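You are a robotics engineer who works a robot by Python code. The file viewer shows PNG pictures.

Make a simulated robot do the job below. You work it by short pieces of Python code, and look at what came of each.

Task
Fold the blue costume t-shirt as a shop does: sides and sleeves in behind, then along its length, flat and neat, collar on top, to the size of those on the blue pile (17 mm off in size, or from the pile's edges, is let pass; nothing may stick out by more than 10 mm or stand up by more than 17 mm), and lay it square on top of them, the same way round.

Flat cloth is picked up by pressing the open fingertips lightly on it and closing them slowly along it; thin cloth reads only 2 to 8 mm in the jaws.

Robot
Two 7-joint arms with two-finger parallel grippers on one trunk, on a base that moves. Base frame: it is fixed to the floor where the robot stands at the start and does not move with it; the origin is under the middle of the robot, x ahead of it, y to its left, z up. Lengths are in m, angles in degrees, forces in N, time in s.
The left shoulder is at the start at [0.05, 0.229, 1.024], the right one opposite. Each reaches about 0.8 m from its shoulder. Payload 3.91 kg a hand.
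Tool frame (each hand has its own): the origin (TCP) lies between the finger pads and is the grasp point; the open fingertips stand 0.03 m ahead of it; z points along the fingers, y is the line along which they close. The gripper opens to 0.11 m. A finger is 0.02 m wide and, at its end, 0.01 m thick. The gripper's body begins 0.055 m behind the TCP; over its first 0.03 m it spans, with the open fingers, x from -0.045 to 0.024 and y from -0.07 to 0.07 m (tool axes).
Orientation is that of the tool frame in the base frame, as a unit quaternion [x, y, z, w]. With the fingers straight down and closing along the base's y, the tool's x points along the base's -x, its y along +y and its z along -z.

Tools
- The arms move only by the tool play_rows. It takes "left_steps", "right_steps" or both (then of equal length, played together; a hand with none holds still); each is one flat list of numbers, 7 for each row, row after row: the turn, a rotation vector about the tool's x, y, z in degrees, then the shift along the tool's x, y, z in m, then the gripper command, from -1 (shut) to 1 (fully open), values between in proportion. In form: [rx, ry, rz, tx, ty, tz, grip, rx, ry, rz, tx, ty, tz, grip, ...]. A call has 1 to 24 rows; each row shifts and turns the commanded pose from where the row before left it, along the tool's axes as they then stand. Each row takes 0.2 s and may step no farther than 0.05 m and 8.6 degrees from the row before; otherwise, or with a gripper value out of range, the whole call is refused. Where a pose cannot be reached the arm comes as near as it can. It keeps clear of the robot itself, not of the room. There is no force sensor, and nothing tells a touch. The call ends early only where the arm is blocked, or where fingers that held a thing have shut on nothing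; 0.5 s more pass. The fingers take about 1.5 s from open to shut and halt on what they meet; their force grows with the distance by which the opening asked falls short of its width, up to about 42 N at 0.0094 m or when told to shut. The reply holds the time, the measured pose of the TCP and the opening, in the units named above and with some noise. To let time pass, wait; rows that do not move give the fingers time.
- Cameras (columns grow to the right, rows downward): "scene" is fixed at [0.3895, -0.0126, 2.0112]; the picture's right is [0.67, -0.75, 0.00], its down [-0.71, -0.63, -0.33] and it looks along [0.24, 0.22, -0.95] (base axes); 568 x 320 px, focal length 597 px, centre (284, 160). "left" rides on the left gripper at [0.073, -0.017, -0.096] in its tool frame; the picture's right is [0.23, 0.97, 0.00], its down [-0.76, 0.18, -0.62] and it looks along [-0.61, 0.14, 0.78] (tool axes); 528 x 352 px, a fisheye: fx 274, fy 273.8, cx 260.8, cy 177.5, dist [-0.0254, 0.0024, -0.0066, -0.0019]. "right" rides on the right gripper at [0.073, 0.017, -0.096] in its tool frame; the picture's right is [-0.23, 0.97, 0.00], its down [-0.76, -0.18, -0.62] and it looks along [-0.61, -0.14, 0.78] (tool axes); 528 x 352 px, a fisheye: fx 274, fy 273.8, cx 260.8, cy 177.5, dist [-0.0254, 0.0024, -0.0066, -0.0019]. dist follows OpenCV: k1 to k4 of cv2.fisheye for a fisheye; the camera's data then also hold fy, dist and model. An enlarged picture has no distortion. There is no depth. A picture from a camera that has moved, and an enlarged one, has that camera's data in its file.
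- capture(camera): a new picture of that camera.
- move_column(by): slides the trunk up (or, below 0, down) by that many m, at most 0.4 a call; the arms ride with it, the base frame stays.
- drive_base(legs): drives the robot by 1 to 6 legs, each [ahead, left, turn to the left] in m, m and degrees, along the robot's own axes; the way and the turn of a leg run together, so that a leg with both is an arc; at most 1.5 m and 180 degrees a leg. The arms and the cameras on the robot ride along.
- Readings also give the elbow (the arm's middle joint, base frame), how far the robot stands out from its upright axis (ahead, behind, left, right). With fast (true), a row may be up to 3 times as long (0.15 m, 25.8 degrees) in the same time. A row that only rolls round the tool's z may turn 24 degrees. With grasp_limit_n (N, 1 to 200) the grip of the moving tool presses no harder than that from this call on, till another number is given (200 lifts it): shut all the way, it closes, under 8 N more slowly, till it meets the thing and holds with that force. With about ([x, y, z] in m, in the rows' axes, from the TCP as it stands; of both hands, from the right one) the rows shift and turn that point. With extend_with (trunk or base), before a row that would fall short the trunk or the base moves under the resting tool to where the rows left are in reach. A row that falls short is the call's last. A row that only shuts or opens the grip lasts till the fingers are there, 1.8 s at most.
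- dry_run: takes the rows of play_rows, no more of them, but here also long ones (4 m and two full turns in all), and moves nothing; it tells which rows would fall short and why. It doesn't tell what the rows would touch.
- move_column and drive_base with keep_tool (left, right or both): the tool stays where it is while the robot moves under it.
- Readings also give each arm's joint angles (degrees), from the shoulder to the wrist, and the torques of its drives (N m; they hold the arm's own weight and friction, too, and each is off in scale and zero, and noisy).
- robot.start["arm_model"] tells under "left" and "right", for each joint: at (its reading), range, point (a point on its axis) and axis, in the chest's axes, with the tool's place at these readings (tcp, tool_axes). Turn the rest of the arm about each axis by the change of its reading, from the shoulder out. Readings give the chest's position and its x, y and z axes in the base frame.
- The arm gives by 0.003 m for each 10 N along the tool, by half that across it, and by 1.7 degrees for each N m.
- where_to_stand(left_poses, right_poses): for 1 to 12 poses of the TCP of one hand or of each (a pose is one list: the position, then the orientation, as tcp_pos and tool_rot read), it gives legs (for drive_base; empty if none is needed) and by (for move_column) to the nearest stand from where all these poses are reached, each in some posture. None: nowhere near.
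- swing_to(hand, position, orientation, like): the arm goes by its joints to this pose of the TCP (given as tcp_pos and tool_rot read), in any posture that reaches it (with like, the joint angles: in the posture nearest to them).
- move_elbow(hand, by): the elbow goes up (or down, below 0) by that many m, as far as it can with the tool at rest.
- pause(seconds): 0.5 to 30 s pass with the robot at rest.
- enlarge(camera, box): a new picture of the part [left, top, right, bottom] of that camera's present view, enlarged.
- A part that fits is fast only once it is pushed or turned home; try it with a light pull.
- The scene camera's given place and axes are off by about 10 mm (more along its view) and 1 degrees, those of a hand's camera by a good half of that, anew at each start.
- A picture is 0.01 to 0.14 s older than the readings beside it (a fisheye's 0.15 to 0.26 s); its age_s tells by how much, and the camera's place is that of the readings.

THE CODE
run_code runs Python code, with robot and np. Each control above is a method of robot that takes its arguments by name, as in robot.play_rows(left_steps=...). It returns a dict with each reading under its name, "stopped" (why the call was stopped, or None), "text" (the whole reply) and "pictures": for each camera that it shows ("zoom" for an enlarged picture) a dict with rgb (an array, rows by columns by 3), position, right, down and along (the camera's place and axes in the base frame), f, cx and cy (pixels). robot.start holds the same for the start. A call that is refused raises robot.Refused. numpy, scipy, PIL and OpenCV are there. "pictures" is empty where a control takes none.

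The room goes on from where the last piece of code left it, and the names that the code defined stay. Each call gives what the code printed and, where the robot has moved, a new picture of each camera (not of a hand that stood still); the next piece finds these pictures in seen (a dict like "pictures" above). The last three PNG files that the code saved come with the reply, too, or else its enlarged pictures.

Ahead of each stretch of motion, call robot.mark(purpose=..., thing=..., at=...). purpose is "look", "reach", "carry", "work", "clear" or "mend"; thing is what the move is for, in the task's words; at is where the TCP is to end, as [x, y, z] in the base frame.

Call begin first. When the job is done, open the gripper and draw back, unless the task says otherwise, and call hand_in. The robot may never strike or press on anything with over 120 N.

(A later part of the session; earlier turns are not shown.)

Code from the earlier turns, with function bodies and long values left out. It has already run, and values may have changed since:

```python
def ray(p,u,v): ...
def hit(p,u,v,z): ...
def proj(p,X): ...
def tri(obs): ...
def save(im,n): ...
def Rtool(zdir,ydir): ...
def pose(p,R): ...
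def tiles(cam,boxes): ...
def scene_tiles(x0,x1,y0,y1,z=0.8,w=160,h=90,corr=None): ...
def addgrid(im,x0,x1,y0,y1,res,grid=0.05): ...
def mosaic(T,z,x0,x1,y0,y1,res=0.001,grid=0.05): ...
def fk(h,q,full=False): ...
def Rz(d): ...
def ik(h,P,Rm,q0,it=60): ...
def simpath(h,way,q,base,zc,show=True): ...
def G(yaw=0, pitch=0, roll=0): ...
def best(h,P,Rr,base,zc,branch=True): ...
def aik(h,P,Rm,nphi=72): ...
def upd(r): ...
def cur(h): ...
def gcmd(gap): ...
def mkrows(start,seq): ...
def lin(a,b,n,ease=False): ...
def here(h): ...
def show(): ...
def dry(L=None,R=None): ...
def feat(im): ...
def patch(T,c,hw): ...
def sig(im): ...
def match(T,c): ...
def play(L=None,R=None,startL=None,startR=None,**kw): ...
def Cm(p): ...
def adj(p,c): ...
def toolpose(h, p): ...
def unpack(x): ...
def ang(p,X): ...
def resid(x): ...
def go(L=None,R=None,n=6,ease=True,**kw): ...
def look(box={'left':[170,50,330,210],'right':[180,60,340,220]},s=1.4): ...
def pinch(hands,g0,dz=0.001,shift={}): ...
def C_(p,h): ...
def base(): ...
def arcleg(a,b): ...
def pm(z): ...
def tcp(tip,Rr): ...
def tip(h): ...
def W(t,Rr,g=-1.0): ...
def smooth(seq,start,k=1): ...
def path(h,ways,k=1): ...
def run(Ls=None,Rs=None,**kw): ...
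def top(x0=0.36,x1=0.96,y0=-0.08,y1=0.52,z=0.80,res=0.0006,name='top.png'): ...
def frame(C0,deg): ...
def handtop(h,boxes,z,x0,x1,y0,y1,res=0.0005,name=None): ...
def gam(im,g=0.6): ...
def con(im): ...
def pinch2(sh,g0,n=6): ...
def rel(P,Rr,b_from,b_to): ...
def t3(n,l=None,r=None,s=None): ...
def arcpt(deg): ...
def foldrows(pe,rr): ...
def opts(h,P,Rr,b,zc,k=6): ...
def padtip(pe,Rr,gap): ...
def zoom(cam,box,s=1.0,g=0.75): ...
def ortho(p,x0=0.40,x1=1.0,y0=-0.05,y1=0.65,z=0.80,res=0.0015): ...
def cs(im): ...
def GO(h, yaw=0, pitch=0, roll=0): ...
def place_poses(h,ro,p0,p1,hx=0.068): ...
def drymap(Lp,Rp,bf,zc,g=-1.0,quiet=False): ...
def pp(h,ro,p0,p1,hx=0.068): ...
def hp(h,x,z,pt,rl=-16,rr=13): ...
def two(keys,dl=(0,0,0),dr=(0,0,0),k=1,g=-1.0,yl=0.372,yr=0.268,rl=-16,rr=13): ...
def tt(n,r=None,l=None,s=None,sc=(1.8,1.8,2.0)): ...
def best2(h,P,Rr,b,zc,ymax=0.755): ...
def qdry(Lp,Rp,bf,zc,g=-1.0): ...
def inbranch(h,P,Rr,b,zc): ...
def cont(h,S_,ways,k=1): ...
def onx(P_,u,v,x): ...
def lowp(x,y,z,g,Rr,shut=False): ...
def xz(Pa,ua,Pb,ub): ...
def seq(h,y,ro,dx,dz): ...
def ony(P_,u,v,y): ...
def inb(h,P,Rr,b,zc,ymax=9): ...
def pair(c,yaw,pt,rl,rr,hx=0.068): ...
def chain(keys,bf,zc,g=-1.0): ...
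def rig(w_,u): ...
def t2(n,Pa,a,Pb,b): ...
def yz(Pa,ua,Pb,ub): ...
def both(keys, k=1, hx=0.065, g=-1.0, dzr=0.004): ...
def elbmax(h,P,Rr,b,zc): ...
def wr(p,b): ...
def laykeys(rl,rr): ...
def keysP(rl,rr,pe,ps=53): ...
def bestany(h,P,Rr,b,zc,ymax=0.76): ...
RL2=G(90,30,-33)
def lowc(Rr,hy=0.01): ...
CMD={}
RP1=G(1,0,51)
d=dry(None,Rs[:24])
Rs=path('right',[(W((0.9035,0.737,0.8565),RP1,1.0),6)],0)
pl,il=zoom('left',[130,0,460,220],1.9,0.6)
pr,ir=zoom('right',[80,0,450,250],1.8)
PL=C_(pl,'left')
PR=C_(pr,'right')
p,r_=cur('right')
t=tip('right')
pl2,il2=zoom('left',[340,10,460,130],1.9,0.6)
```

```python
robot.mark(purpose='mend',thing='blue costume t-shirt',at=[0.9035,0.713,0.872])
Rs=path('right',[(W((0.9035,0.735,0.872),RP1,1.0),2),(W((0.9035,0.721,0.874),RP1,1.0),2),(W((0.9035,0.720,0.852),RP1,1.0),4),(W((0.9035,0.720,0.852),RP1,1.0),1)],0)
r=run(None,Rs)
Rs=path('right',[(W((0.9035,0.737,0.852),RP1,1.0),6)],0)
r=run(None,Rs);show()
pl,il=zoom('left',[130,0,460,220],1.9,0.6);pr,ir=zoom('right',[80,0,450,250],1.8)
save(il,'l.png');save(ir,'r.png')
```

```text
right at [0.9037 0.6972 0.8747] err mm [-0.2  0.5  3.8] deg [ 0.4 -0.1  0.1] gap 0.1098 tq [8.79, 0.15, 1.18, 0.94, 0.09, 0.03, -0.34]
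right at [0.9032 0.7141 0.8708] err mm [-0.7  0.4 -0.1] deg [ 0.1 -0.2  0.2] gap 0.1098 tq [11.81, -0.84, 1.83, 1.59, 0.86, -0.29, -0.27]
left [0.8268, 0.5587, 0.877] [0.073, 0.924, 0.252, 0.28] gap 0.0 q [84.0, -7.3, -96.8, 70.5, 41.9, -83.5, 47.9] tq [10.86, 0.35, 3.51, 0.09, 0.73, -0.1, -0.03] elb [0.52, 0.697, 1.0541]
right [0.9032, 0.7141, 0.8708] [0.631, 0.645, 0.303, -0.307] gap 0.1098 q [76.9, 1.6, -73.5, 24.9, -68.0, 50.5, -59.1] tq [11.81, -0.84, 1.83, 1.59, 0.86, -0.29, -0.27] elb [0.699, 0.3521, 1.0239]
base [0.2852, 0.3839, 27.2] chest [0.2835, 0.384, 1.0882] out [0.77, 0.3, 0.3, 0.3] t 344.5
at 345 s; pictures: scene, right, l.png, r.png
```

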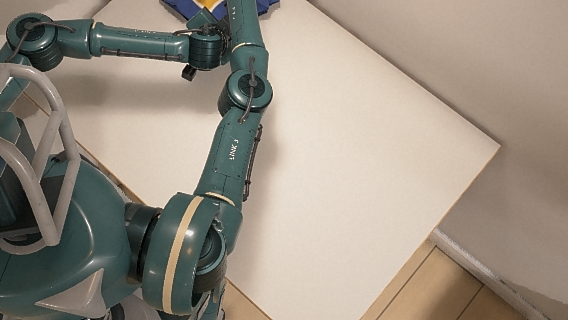

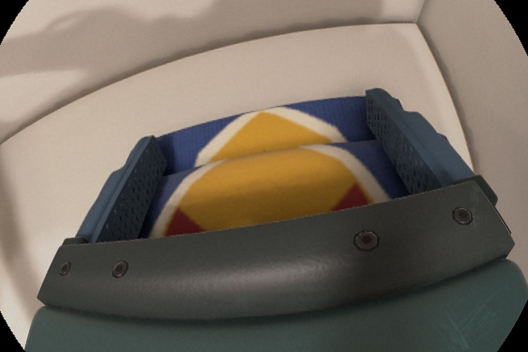

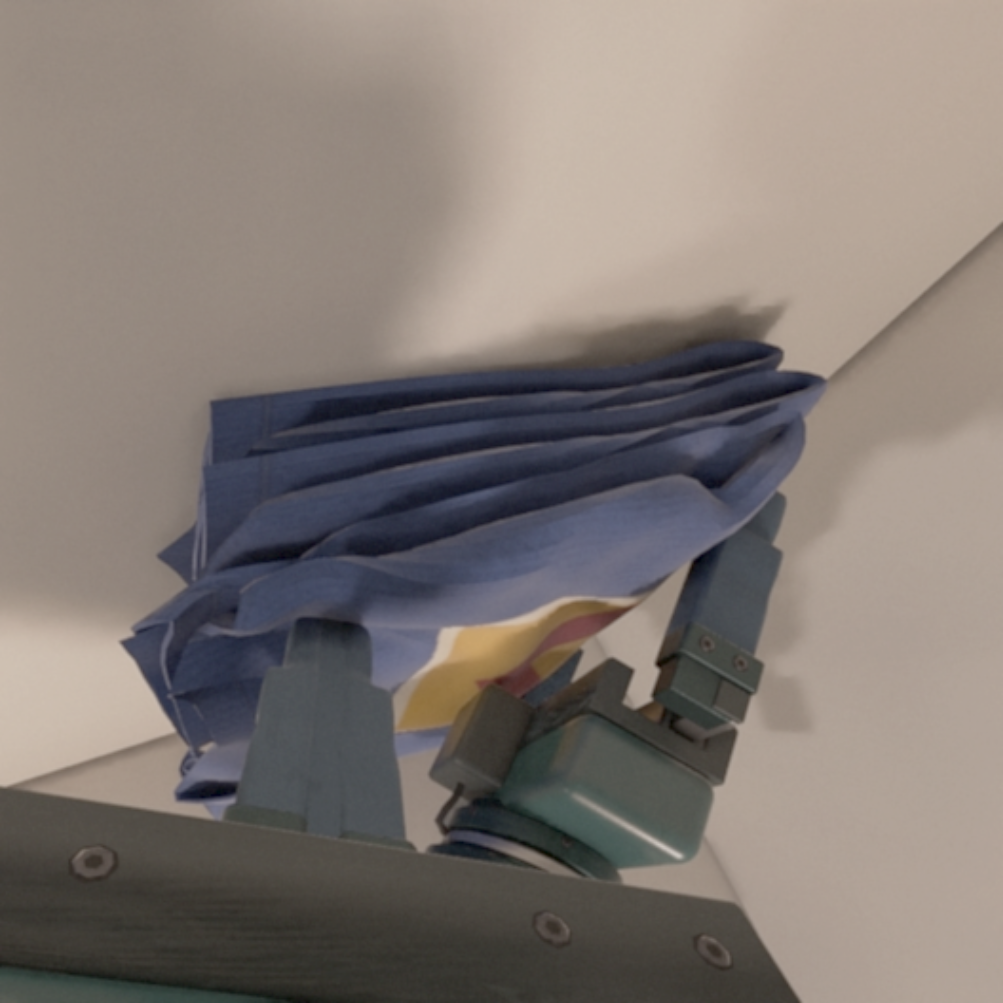

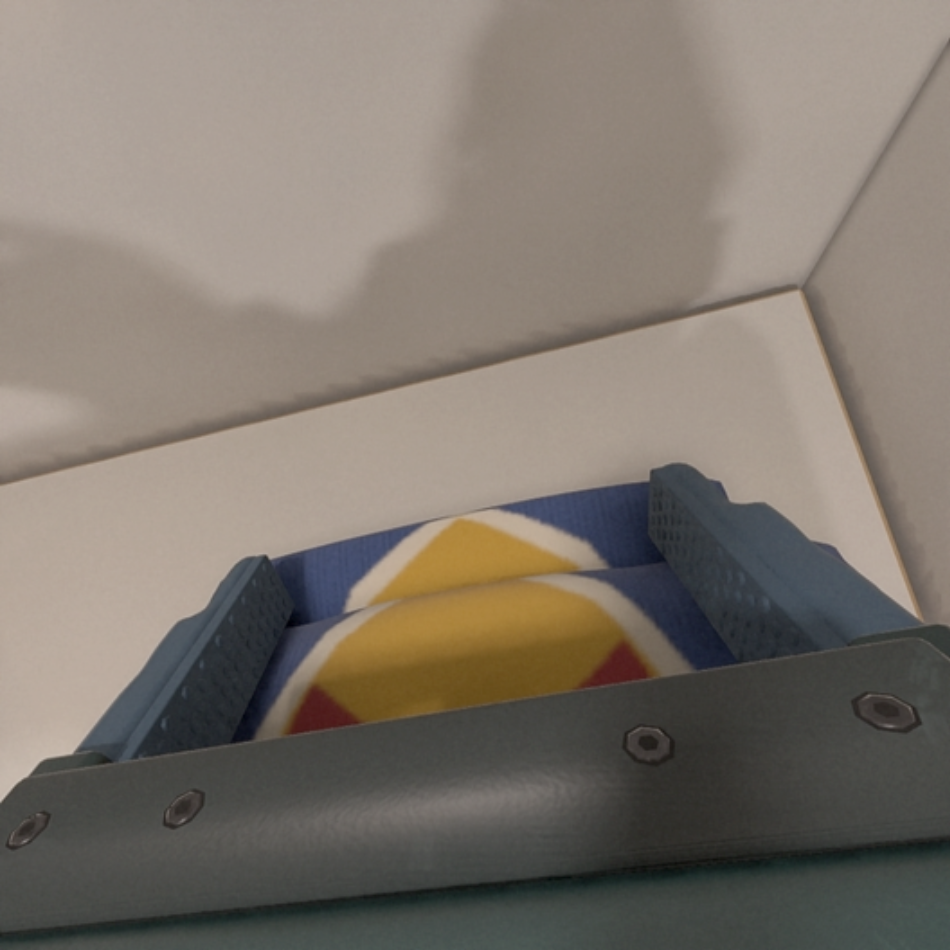

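```python
robot.mark(purpose='mend',thing='blue costume t-shirt',at=[0.9035,0.70,0.876])
Rs=path('right',[(W((0.9035,0.735,0.875),RP1,1.0),2),(W((0.9035,0.708,0.882),RP1,1.0),2),(W((0.9035,0.706,0.856),RP1,1.0),4),(W((0.9035,0.706,0.856),RP1,1.0),1)],0)
r=run(None,Rs)
pr0,ir0=zoom('right',[80,0,450,250],1.8)
Rs=path('right',[(W((0.9035,0.718,0.856),RP1,1.0),5)],0)
r=run(None,Rs);show()
pl,il=zoom('left',[130,0,460,220],1.9,0.6);pr,ir=zoom('right',[80,0,450,250],1.8)
save(il,'l.png');save(np.vstack([ir0[380:760],ir[380:760]]),'r.png')
```

```text
right at [0.9032 0.6836 0.8791] err mm [-0.7  0.9  4.2] deg [ 0.4 -0.2  0.3] gap 0.1098 tq [8.88, 0.68, 1.31, 1.04, 0.02, -0.09, -0.27]
right at [0.9037 0.6948 0.8765] err mm [-0.2  0.1  1.6] deg [ 0.3 -0.   0.2] gap 0.1098 tq [10.62, -1.71, 1.2, 1.27, 0.36, -0.25, -0.25]
left [0.8266, 0.5589, 0.8771] [0.073, 0.924, 0.252, 0.28] gap 0.0 q [84.0, -7.3, -96.9, 70.5, 41.8, -83.5, 47.9] tq [10.8, 0.11, 3.57, 0.2, 0.76, -0.01, -0.04] elb [0.52, 0.697, 1.0541]
right [0.9037, 0.6948, 0.8765] [0.631, 0.644, 0.303, -0.309] gap 0.1098 q [76.2, 8.5, -74.7, 35.9, -69.4, 49.2, -53.8] tq [10.62, -1.71, 1.2, 1.27, 0.36, -0.25, -0.25] elb [0.7141, 0.3179, 1.019]
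base [0.2852, 0.3839, 27.2] chest [0.2833, 0.384, 1.0885] out [0.76, 0.3, 0.3, 0.32] t 347.9
at 348 s; pictures: scene, right, l.png, r.png
```

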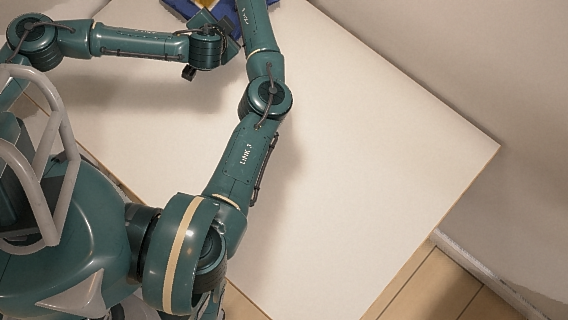

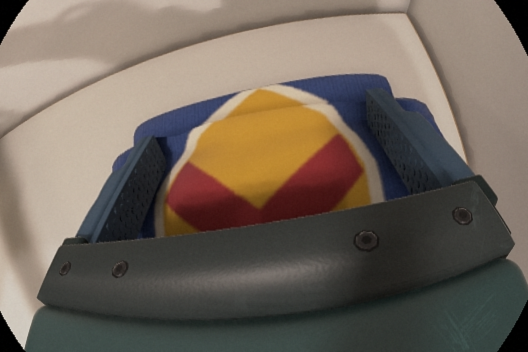

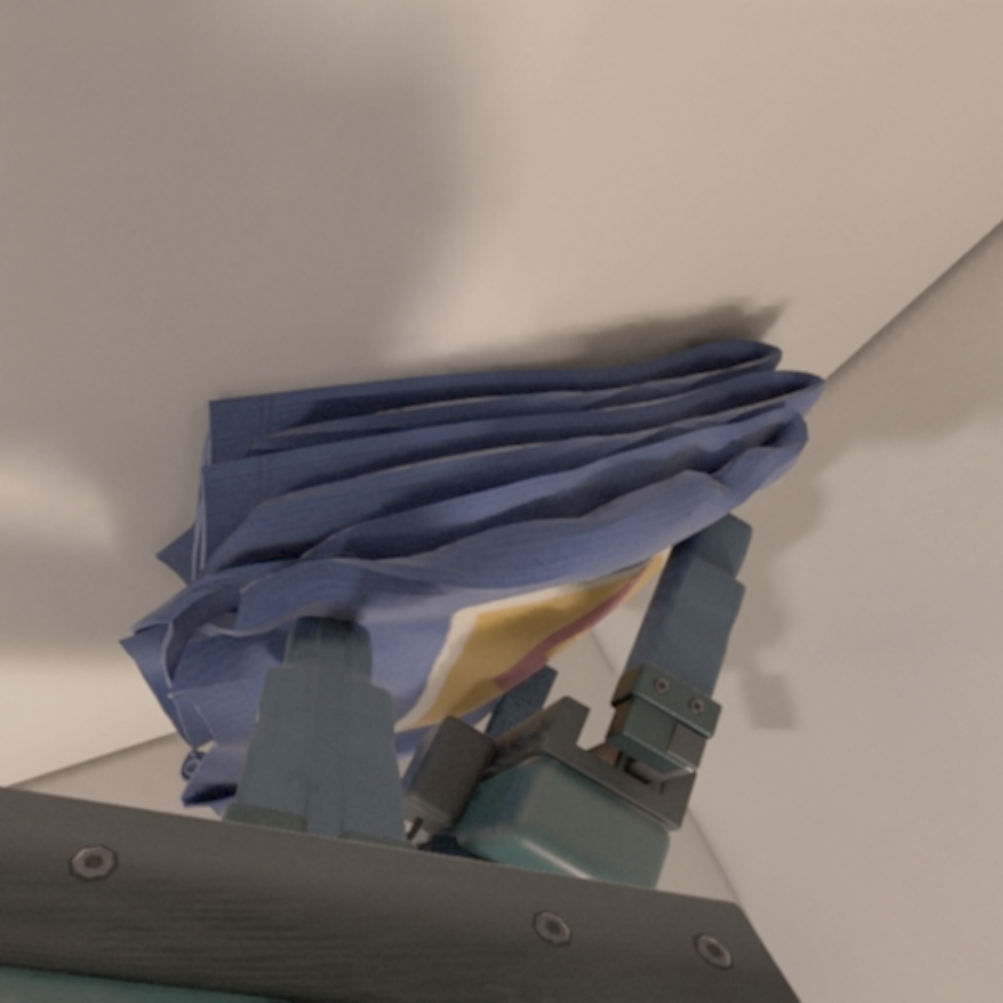

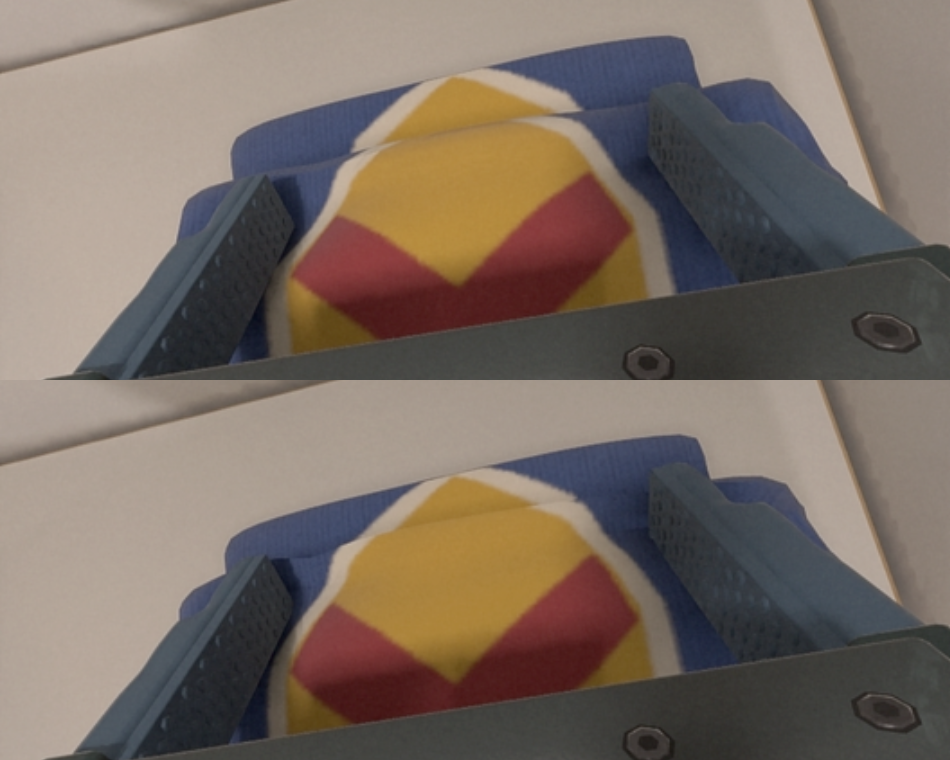

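```python
P0=C_(pr0,'right');PR=C_(pr,'right');PL=C_(pl,'left')
for P_,pts in ((P0,{'near':(200,572),'q':(350,537),'mid':(470,503),'3q':(640,486),'far':(760,460),'chev n':(339,596),'chev f':(589,554),'chev in':(459,667)}),(PR,{'near':(195,590),'q':(340,545),'mid':(470,520),'3q':(640,496),'far':(770,478),'chev n':(333,604),'chev f':(593,553),'chev in':(457,683)})):
    print({n:hit(P_,u/1.8,v/1.8,0.85).round(4)[:2].tolist() for n,(u,v) in pts.items()})
print('pile',hit(P0,465/1.8,449/1.8,0.827).round(4),hit(PR,465/1.8,468/1.8,0.827).round(4))
pl2,il2=zoom('left',[340,10,460,130],1.9,0.6);pr2,ir2=zoom('right',[120,60,440,180],1.9,0.6)
save(il2,'l.png');save(ir2,'r.png')
```

```text
{'near': [0.8119, 0.7175], 'q': [0.867, 0.7198], 'mid': [0.9078, 0.7235], '3q': [0.9592, 0.7183], 'far': [0.9931, 0.7192], 'chev n': [0.862, 0.7001], 'chev f': [0.9408, 0.6997], 'chev in': [0.898, 0.6718]}
{'near': [0.8119, 0.7214], 'q': [0.8645, 0.7276], 'mid': [0.9075, 0.7276], '3q': [0.958, 0.7249], 'far': [0.9929, 0.7229], 'chev n': [0.8609, 0.7081], 'chev f': [0.9417, 0.7099], 'chev in': [0.8973, 0.6779]}
pile [0.9069 0.759  0.827 ] [0.9062 0.7603 0.827 ]
at 348 s; pictures: l.png, r.png
```

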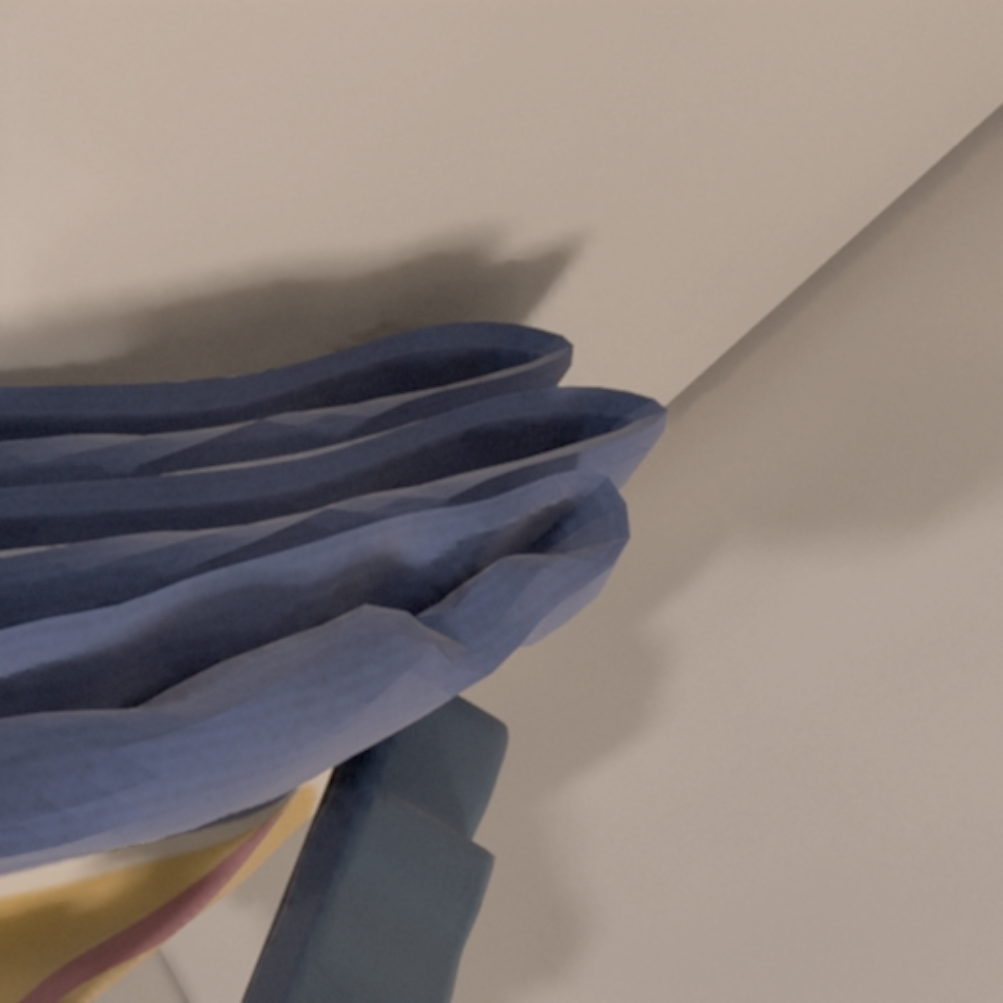

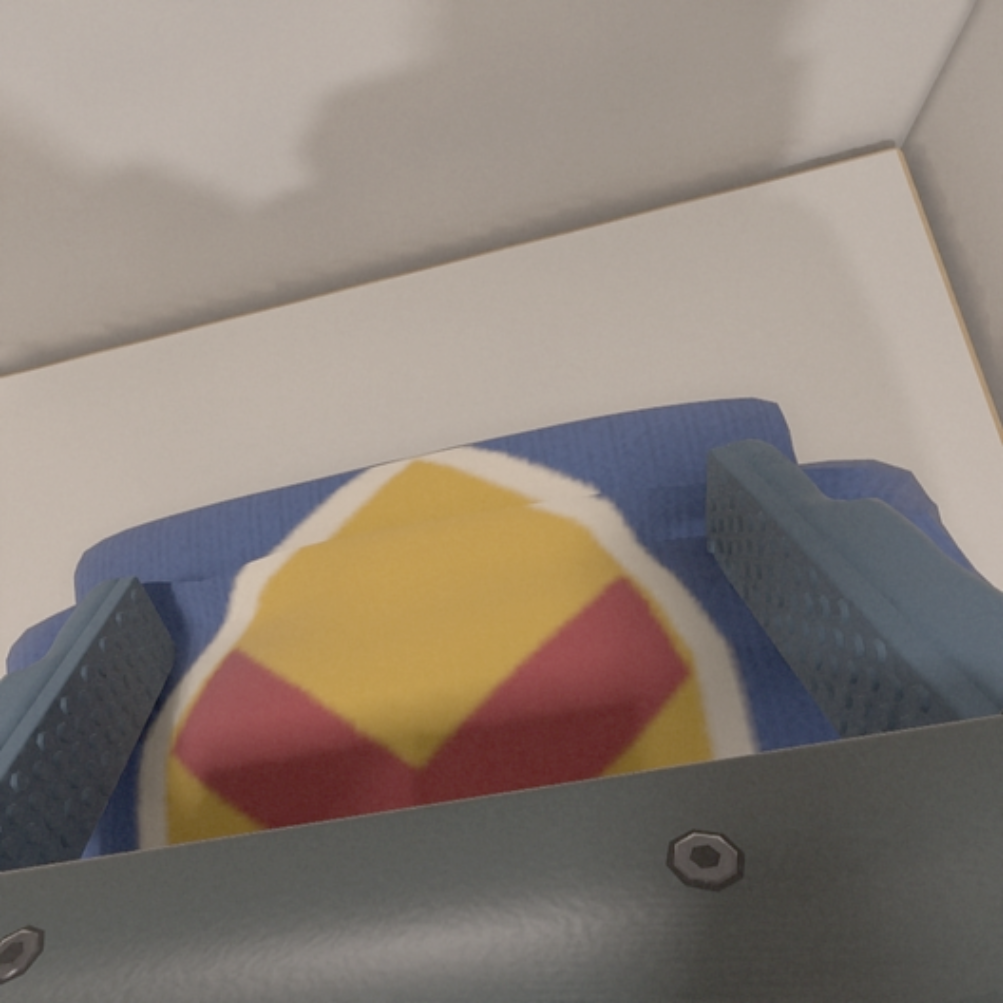

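```python
robot.mark(purpose='mend',thing='blue costume t-shirt',at=[0.9035,0.672,0.876])
Rs=path('right',[(W((0.9035,0.695,0.8565),RP1,1.0),9)],0)
r=run(None,Rs);show()
pl,il=zoom('left',[130,0,460,220],1.9,0.6);pr,ir=zoom('right',[80,0,450,250],1.8)
save(il,'l.png');save(ir,'r.png')
```

```text
right at [0.9035 0.6743 0.8765] err mm [-0.4  2.6  1.1] deg [ 0.6 -0.1  0.1] gap 0.1098 tq [9.23, 1.79, 1.38, 0.5, -0.02, 0.02, -0.27]
left [0.8266, 0.5587, 0.8771] [0.073, 0.923, 0.252, 0.281] gap 0.0 q [84.0, -7.3, -96.8, 70.5, 41.9, -83.5, 47.9] tq [10.75, 0.29, 3.52, 0.07, 0.7, -0.1, -0.02] elb [0.52, 0.697, 1.0541]
right [0.9035, 0.6743, 0.8765] [0.63, 0.643, 0.305, -0.31] gap 0.1098 q [75.2, 14.1, -75.4, 44.0, -70.2, 48.1, -51.0] tq [9.23, 1.79, 1.38, 0.5, -0.02, 0.02, -0.27] elb [0.723, 0.2891, 1.0149]
base [0.2852, 0.3839, 27.2] chest [0.2833, 0.3842, 1.0885] out [0.75, 0.3, 0.3, 0.35] t 350.1
at 350 s; pictures: scene, right, l.png, r.png
```

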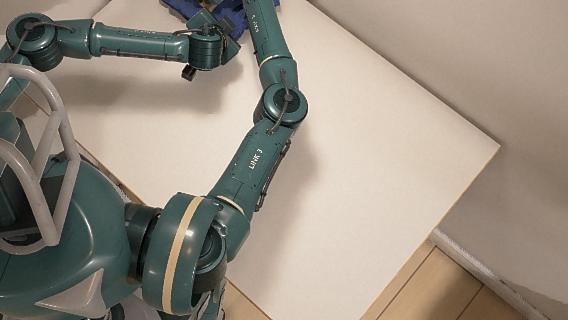

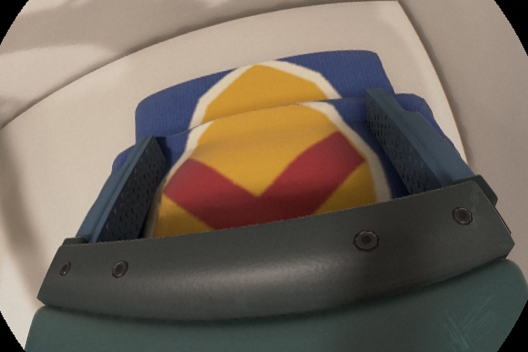

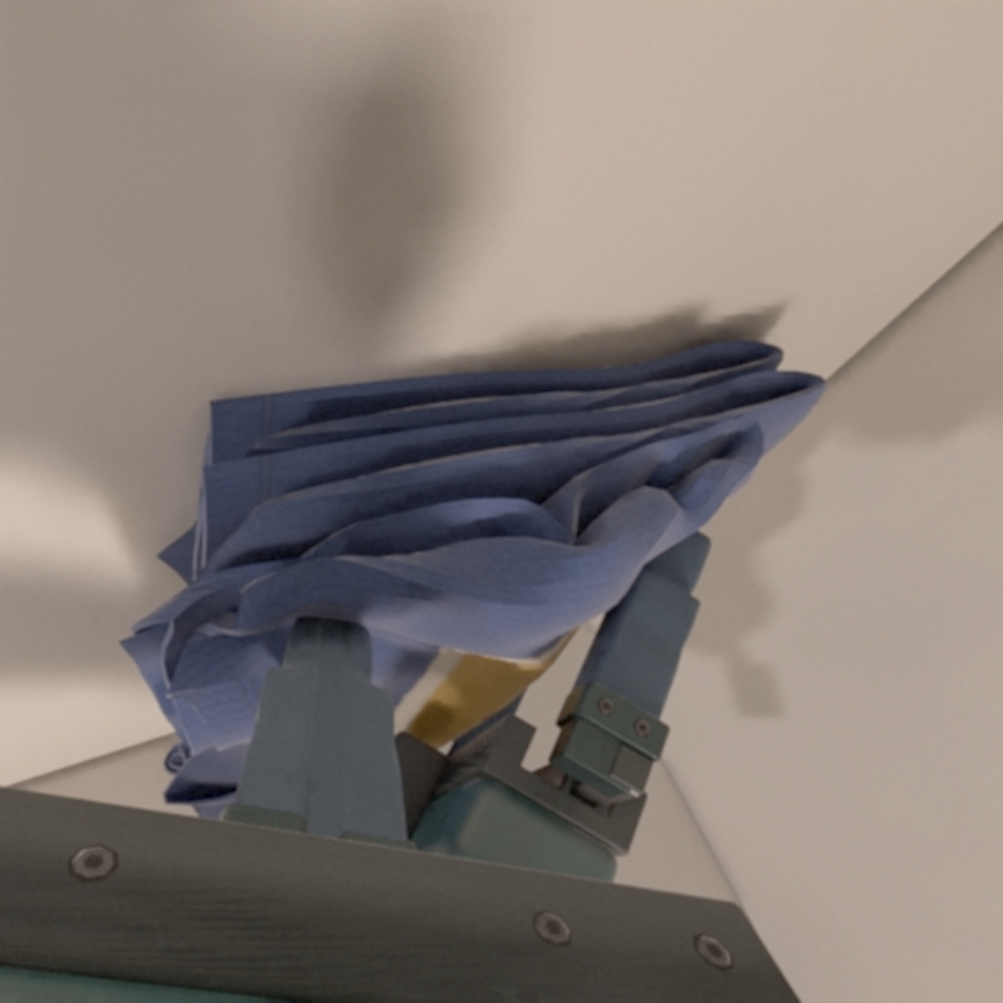

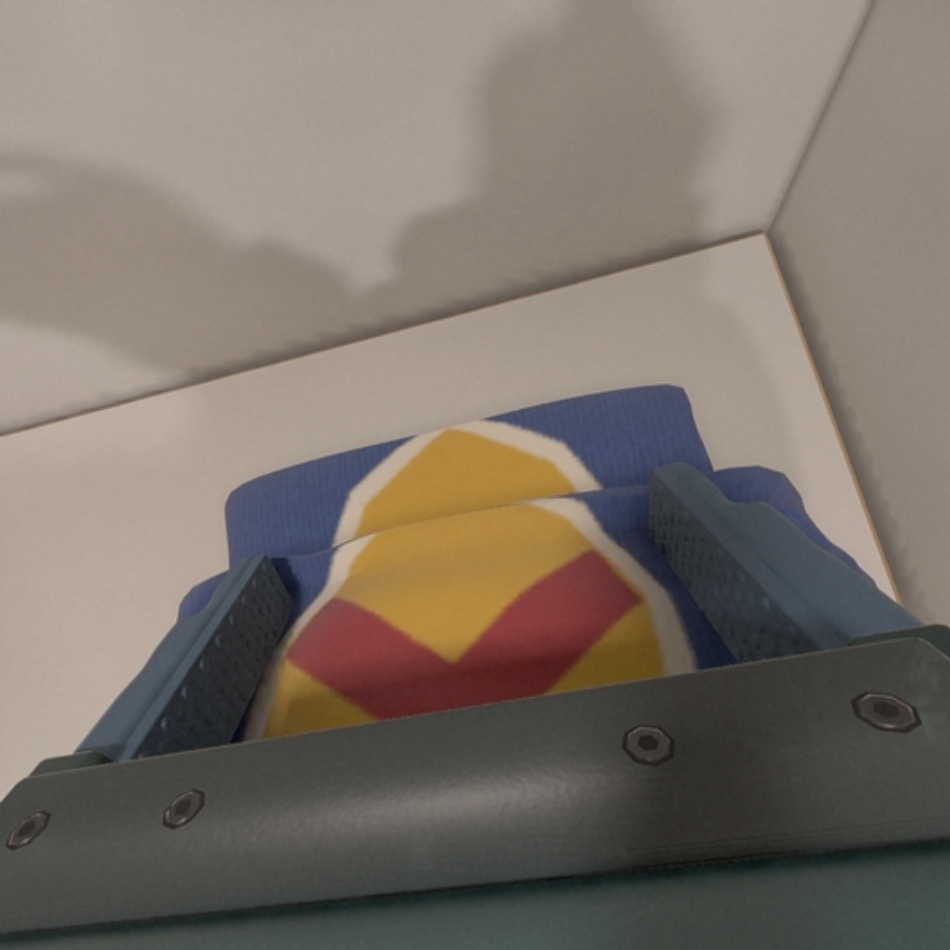

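```python
robot.mark(purpose='mend',thing='blue costume t-shirt',at=[0.827,0.54,0.877])
PLa=C_(pl,'left')
p,r_,=CMD['left'];pr_,rr_=CMD['right']
Ls=path('left',[((p+[0,0,0.003],r_,-1.0),2),((p+[0,-0.016,0.003],r_,-1.0),6)],0)
Rs=path('right',[((pr_+[0,0.002,-0.005],rr_,1.0),2),((pr_+[0,0.002,-0.005],rr_,1.0),6)],0)
d=dry(Ls,Rs)
if 'every row' in d['text']:
    r=run(Ls,Rs);show()
    pl,il=zoom('left',[130,0,460,220],1.9,0.6);ps,is_=zoom('scene',[150,0,290,70],2.0)
    save(il,'l.png');save(is_,'s.png')
    PL=C_(pl,'left');print('hem corner would be at',(proj(PL,hit(PLa,121/1.9,641/1.9,0.847))*1.9).round(),'if unmoved;',(proj(PL,hit(PLa,121/1.9,641/1.9,0.847)+[0,-0.016,0])*1.9).round(),'if it came along; pile corner',(proj(PL,hit(PLa,210/1.9,401/1.9,0.80))*1.9).round())
```

```text
every row is in reach
left at [0.8263 0.5444 0.8766] err mm [-1.1  2.  -1. ] deg [0.3 0.4 0.3] gap 0.0 tq [14.0, -1.26, 5.84, 0.48, 0.13, 0.5, -0.03]
right at [0.9038 0.6752 0.8752] err mm [-0.1  1.5  4.8] deg [0.6 0.3 0.3] gap 0.1098 tq [7.15, 0.46, 0.57, 0.62, -0.62, 0.13, -0.38]
left [0.8263, 0.5444, 0.8766] [0.072, 0.924, 0.253, 0.276] gap 0.0 q [83.6, -9.7, -96.6, 68.7, 41.9, -84.5, 48.0] tq [14.0, -1.26, 5.84, 0.48, 0.13, 0.5, -0.03] elb [0.5231, 0.685, 1.0532]
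right [0.9038, 0.6752, 0.8752] [0.63, 0.643, 0.303, -0.313] gap 0.1098 q [75.0, 13.6, -75.0, 43.0, -69.8, 48.3, -51.9] tq [7.15, 0.46, 0.57, 0.62, -0.62, 0.13, -0.38] elb [0.7221, 0.2909, 1.014]
base [0.2852, 0.3839, 27.2] chest [0.2832, 0.3841, 1.0885] out [0.76, 0.3, 0.3, 0.35] t 352.3
hem corner would be at [189. 627.] if unmoved; [115. 647.] if it came along; pile corner [269. 397.]
at 353 s; pictures: scene, left, l.png, s.png
```

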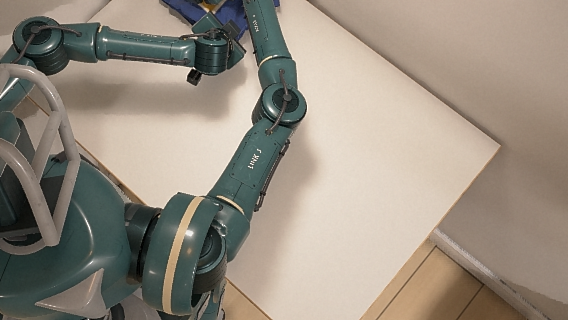

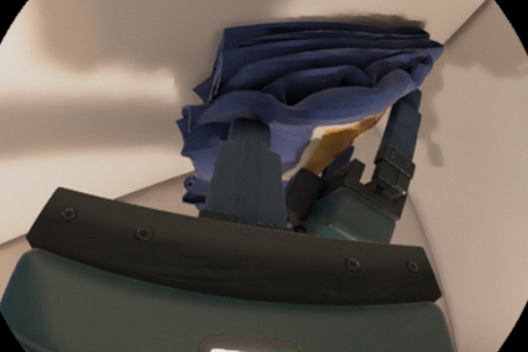

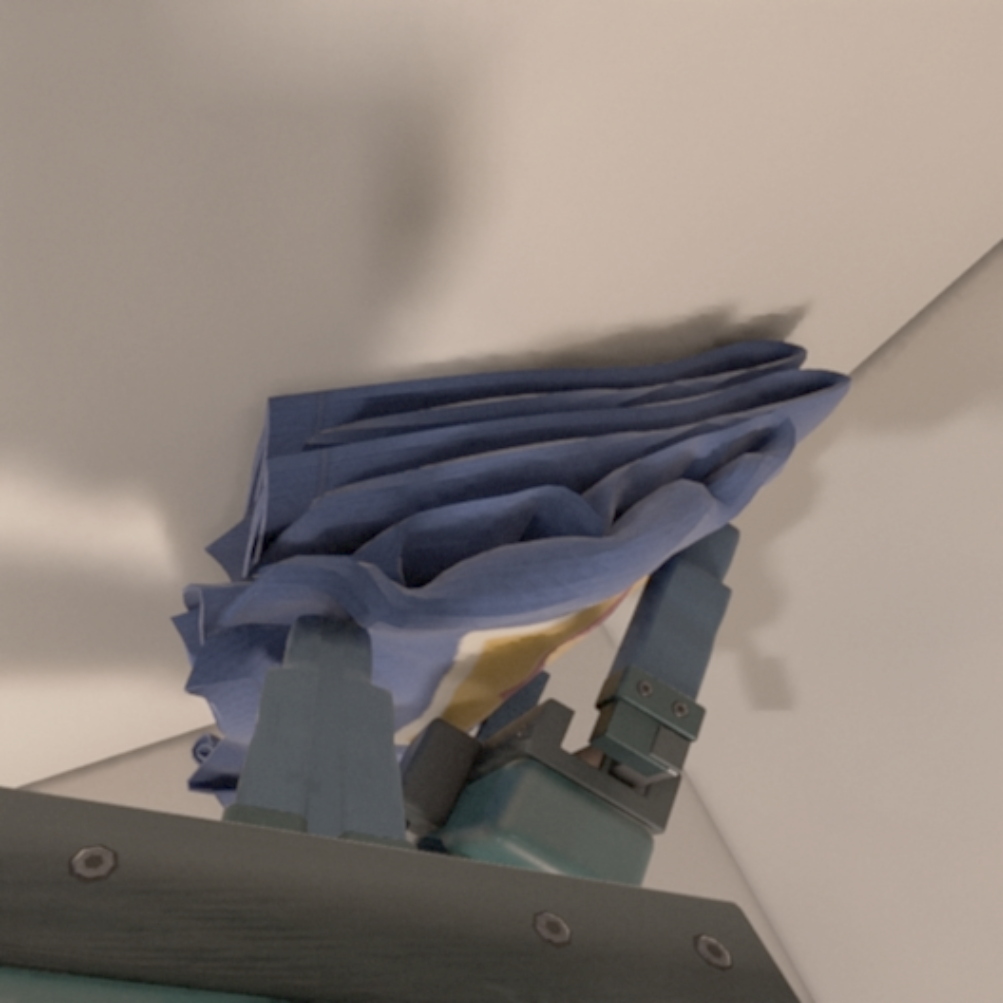

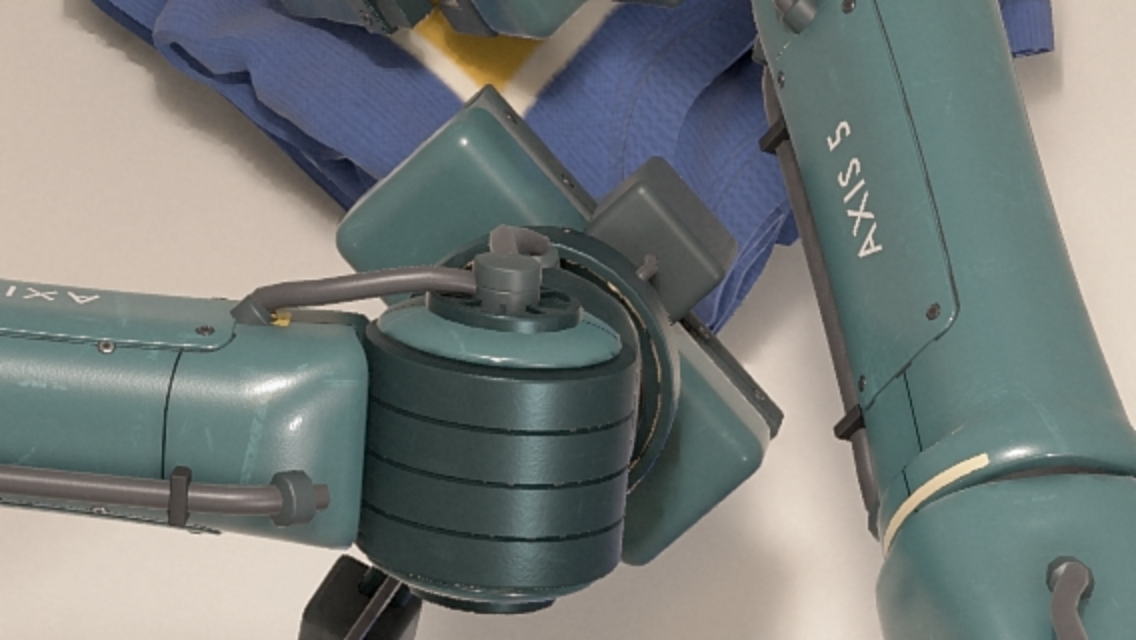

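```python
RLp=G(90,16,-36);RC=G(90,55,-8)
tl=tip('left');tr=tip('right')
Ls=path('left',[(W(tl+[0,0,0.035],RL2,-1),3),(W((0.838,0.575,0.90),RL2,-1),5),(W((0.865,0.65,0.905),G(90,22,-35),-1),6),(W((0.90,0.695,0.89),RLp,-1),6)],1)
Rs=path('right',[(W(tr+[0.003,0,0.045],RP1,1.0),3),(W((0.955,0.60,0.955),G(40,20,32),0.3),7),(W((0.935,0.49,0.905),G(84,49,-3),gcmd(0.04)),8),(W((0.915,0.48,0.868),RC,gcmd(0.04)),2)],1)
print([elbmax('left',s[0],s[1],base(),1.09)[0] for s in Ls])
d=dry(Ls,Rs)
if 'every row' in d['text']:
    robot.mark(purpose='mend',thing='blue costume t-shirt',at=[float(v) for v in Rs[-1][0]])
    r=run(Ls,Rs);show()
    pl,il=zoom('left',[0,0,400,240],1.9,0.7);pr,ir=zoom('right',[120,0,420,220],1.8,0.7)
    ps,is_=zoom('scene',[170,0,310,70],2.0)
    save(il,'l.png');save(ir,'r.png');save(is_,'s.png')
```

```text
[0.686, 0.687, 0.689, 0.692, 0.696, 0.699, 0.703, 0.707, 0.717, 0.726, 0.735, 0.744, 0.752, 0.758, 0.76, 0.762, 0.762, 0.763, 0.763, 0.762]
every row is in reach
left at [0.8815 0.6886 0.9099] err mm [-0.9  0.3 -3.4] deg [-0.1  0.8  0.2] gap 0.0 tq [20.46, 0.5, 6.54, 0.58, -0.26, 0.37, 0.0]
right at [0.9126 0.4566 0.8841] err mm [ 1.8  0.9 -0.9] deg [ 0.  -0.2  0.3] gap 0.0403 tq [8.22, 3.42, 4.66, 1.48, 0.55, -0.46, -0.19]
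left [0.8815, 0.6886, 0.9099] [0.042, 0.944, 0.132, 0.299] gap 0.0 q [84.2, 5.4, -85.6, 59.1, 53.1, -65.6, 27.6] tq [20.46, 0.5, 6.54, 0.58, -0.26, 0.37, 0.0] elb [0.494, 0.7609, 1.06]
right [0.9126, 0.4566, 0.8841] [0.029, 0.885, 0.461, 0.062] gap 0.0403 q [62.1, 55.0, -67.2, 85.9, -72.7, 40.4, -137.0] tq [8.22, 3.42, 4.66, 1.48, 0.55, -0.46, -0.19] elb [0.7, 0.0669, 1.0062]
base [0.2852, 0.3839, 27.2] chest [0.2842, 0.3843, 1.0895] out [0.7, 0.3, 0.3, 0.54] t 358.9
at 359 s; pictures: scene, right, left, l.png, r.png, s.png
```

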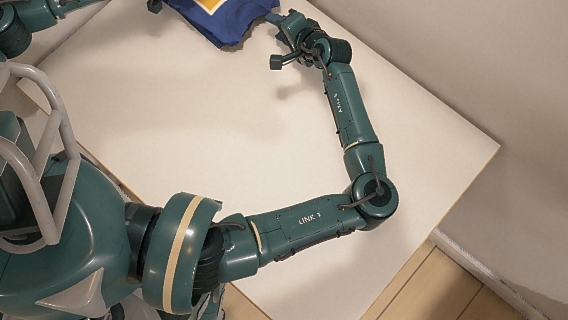

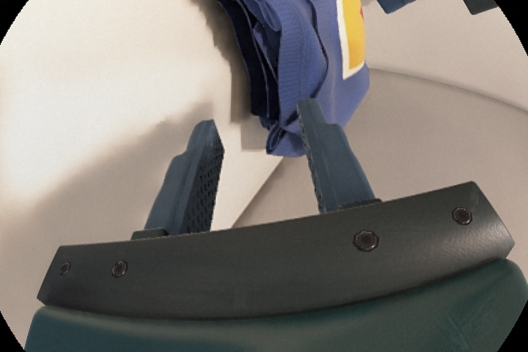

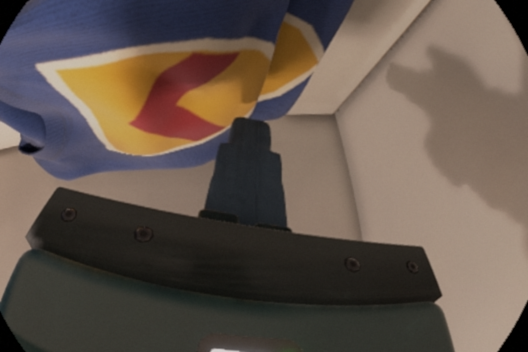

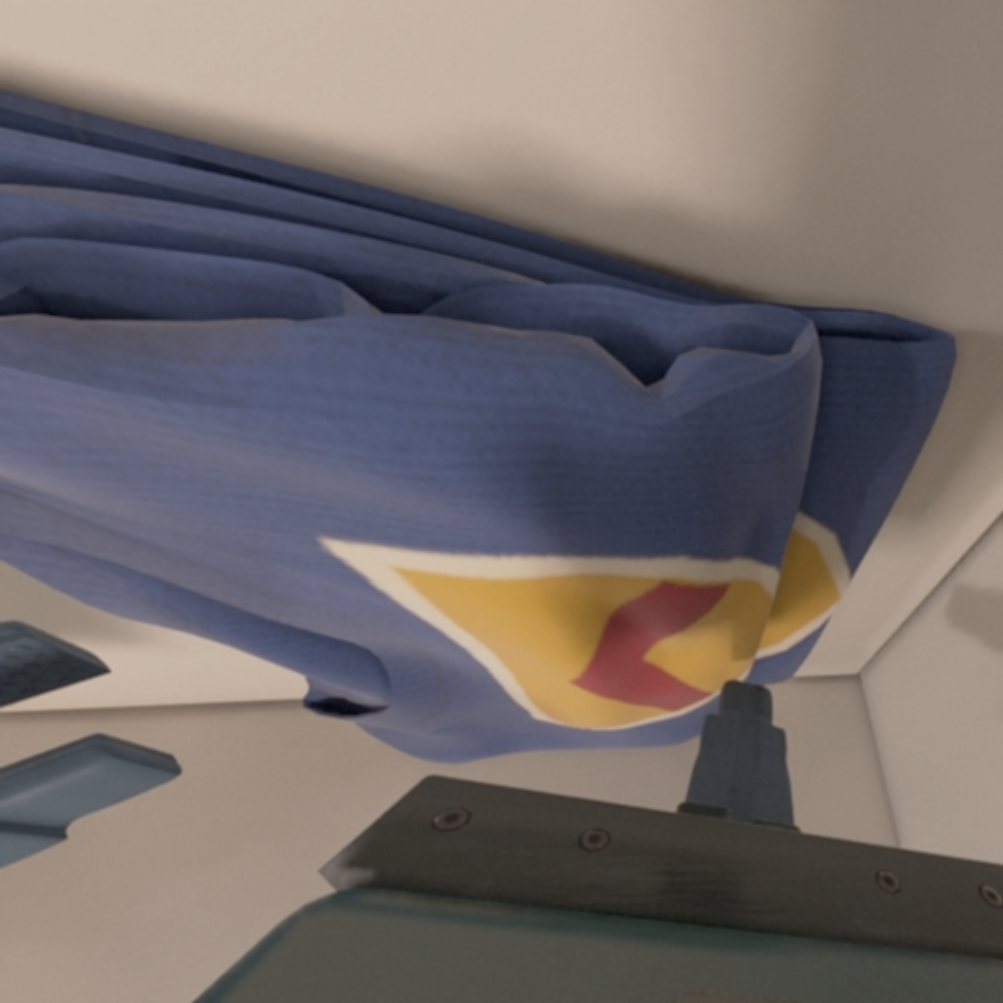

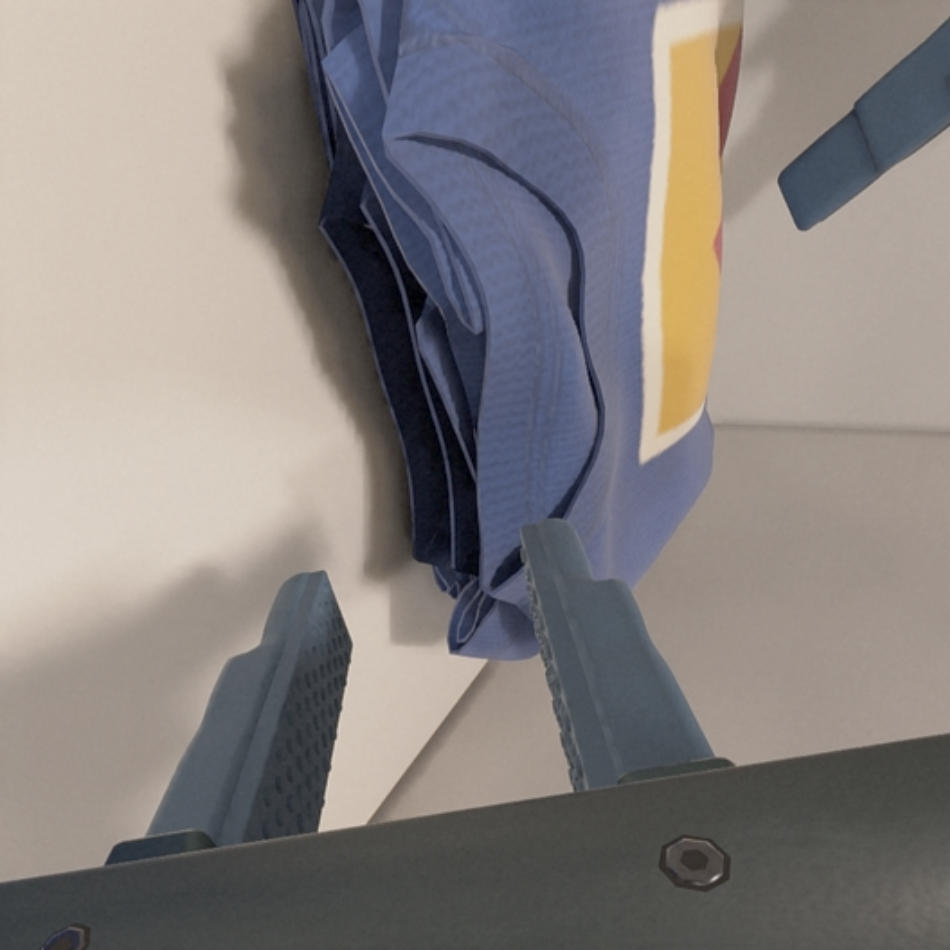

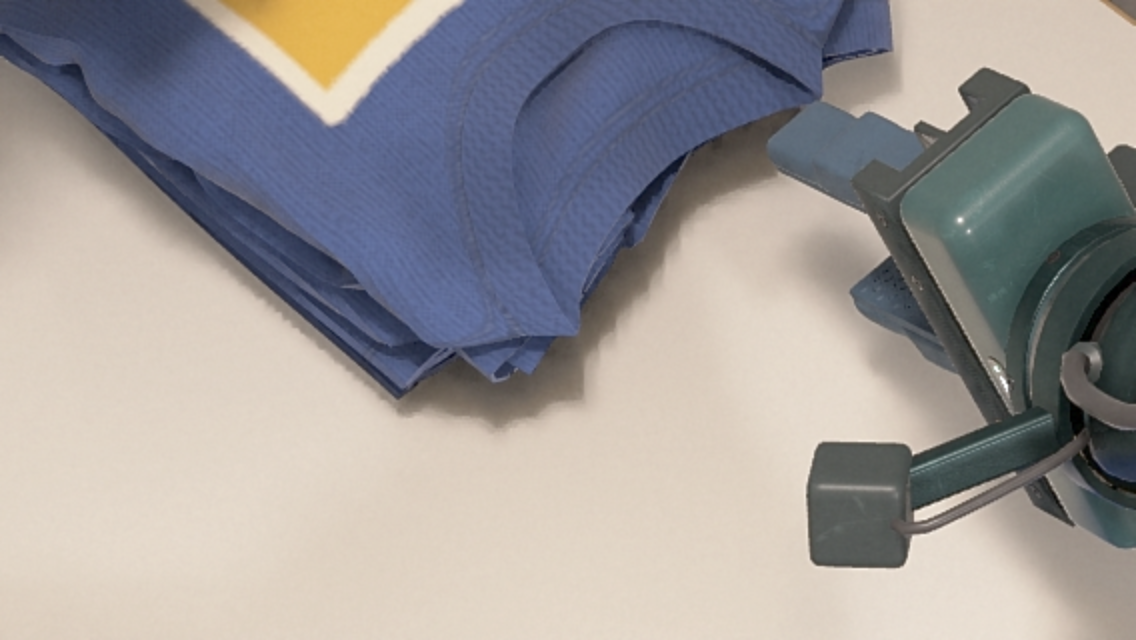

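```python
CMD={}
PL=C_(pl,'left');PR=C_(pr,'right');PS=C_(ps,'scene');sc=(1.8,1.9,2.0)
tt('near collar tip',(385,143),None,(578,335),sc)
tt('far collar tip',(483,590),(306,705),(820,100),sc)
tt('far hem corner',(450,655),None,(890,50),sc)
tt('near flap corner',(476,333),None,(630,213),sc)
tt('hem mid lower',(416,322),None,(632,246),sc)
tt('near hem corner',(323,62),None,(530,374),sc)
tt('emblem near top',(655,3),(318,537),(333,127),sc)
tt('emblem far top',(640,463),(533,717),None,sc)
tt('chevron tip',(713,250),(569,683),None,sc)
tt('pile near tip low',(319,226),None,None,sc) if 0 else None
for n,(u,v) in {'fold near':(818,335),'fold q':(785,560),'fold mid':(757,660),'chev b':(727,586),'chev b far':(716,694)}.items(): print(n,[hit(PL,u/1.9,v/1.9,z).round(4) for z in (0.845,0.852,0.86)])
T=top(0.78,1.02,0.47,0.72,0.845,0.0003,'t1.png')
```

```text
near collar tip [0.8449 0.5119 0.8534] [array([-6.1, -7.8]), array([ 1.5, -4.5])]
far collar tip [0.9394 0.5102 0.8573] [array([-1.5, -0.8]), array([-1.5, -0.3]), array([ 0.2, -2.7])]
far hem corner [0.9729 0.514  0.8372] [array([ 0.3, -1.1]), array([ 1.2, -0. ])]
near flap corner [0.8789 0.5231 0.8594] [array([-2. , -5.2]), array([ 2.3, -2.7])]
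hem mid lower [0.8768 0.5225 0.8448] [array([-1.4, -2.7]), array([ 1.1, -1.7])]
near hem corner [0.8336 0.5214 0.836 ] [array([-5.8, -5.9]), array([ 0.6, -4. ])]
emblem near top [0.8403 0.5972 0.8687] [array([-2.9, -3.8]), array([0.8, 2.1]), array([ 0.2, -1.9])]
emblem far top [0.9477 0.5977 0.867 ] [array([-1.9, -0.9]), array([0.4, 1.4])]
chevron tip [0.896  0.6298 0.8763] [array([-2. , -1.1]), array([0.5, 1.8])]
fold near [array([0.8076, 0.7034, 0.845 ]), array([0.8046, 0.701 , 0.852 ]), array([0.8011, 0.6982, 0.86  ])]
fold q [array([0.8654, 0.7115, 0.845 ]), array([0.8583, 0.7085, 0.852 ]), array([0.8502, 0.705 , 0.86  ])]
fold mid [array([0.9345, 0.7135, 0.845 ]), array([0.9225, 0.7103, 0.852 ]), array([0.9089, 0.7067, 0.86  ])]
chev b [array([0.8789, 0.6914, 0.845 ]), array([0.8709, 0.6899, 0.852 ]), array([0.8616, 0.688 , 0.86  ])]
chev b far [array([0.975 , 0.6935, 0.845 ]), array([0.9602, 0.6918, 0.852 ]), array([0.9433, 0.6898, 0.86  ])]
at 359 s; pictures: t1.png
```

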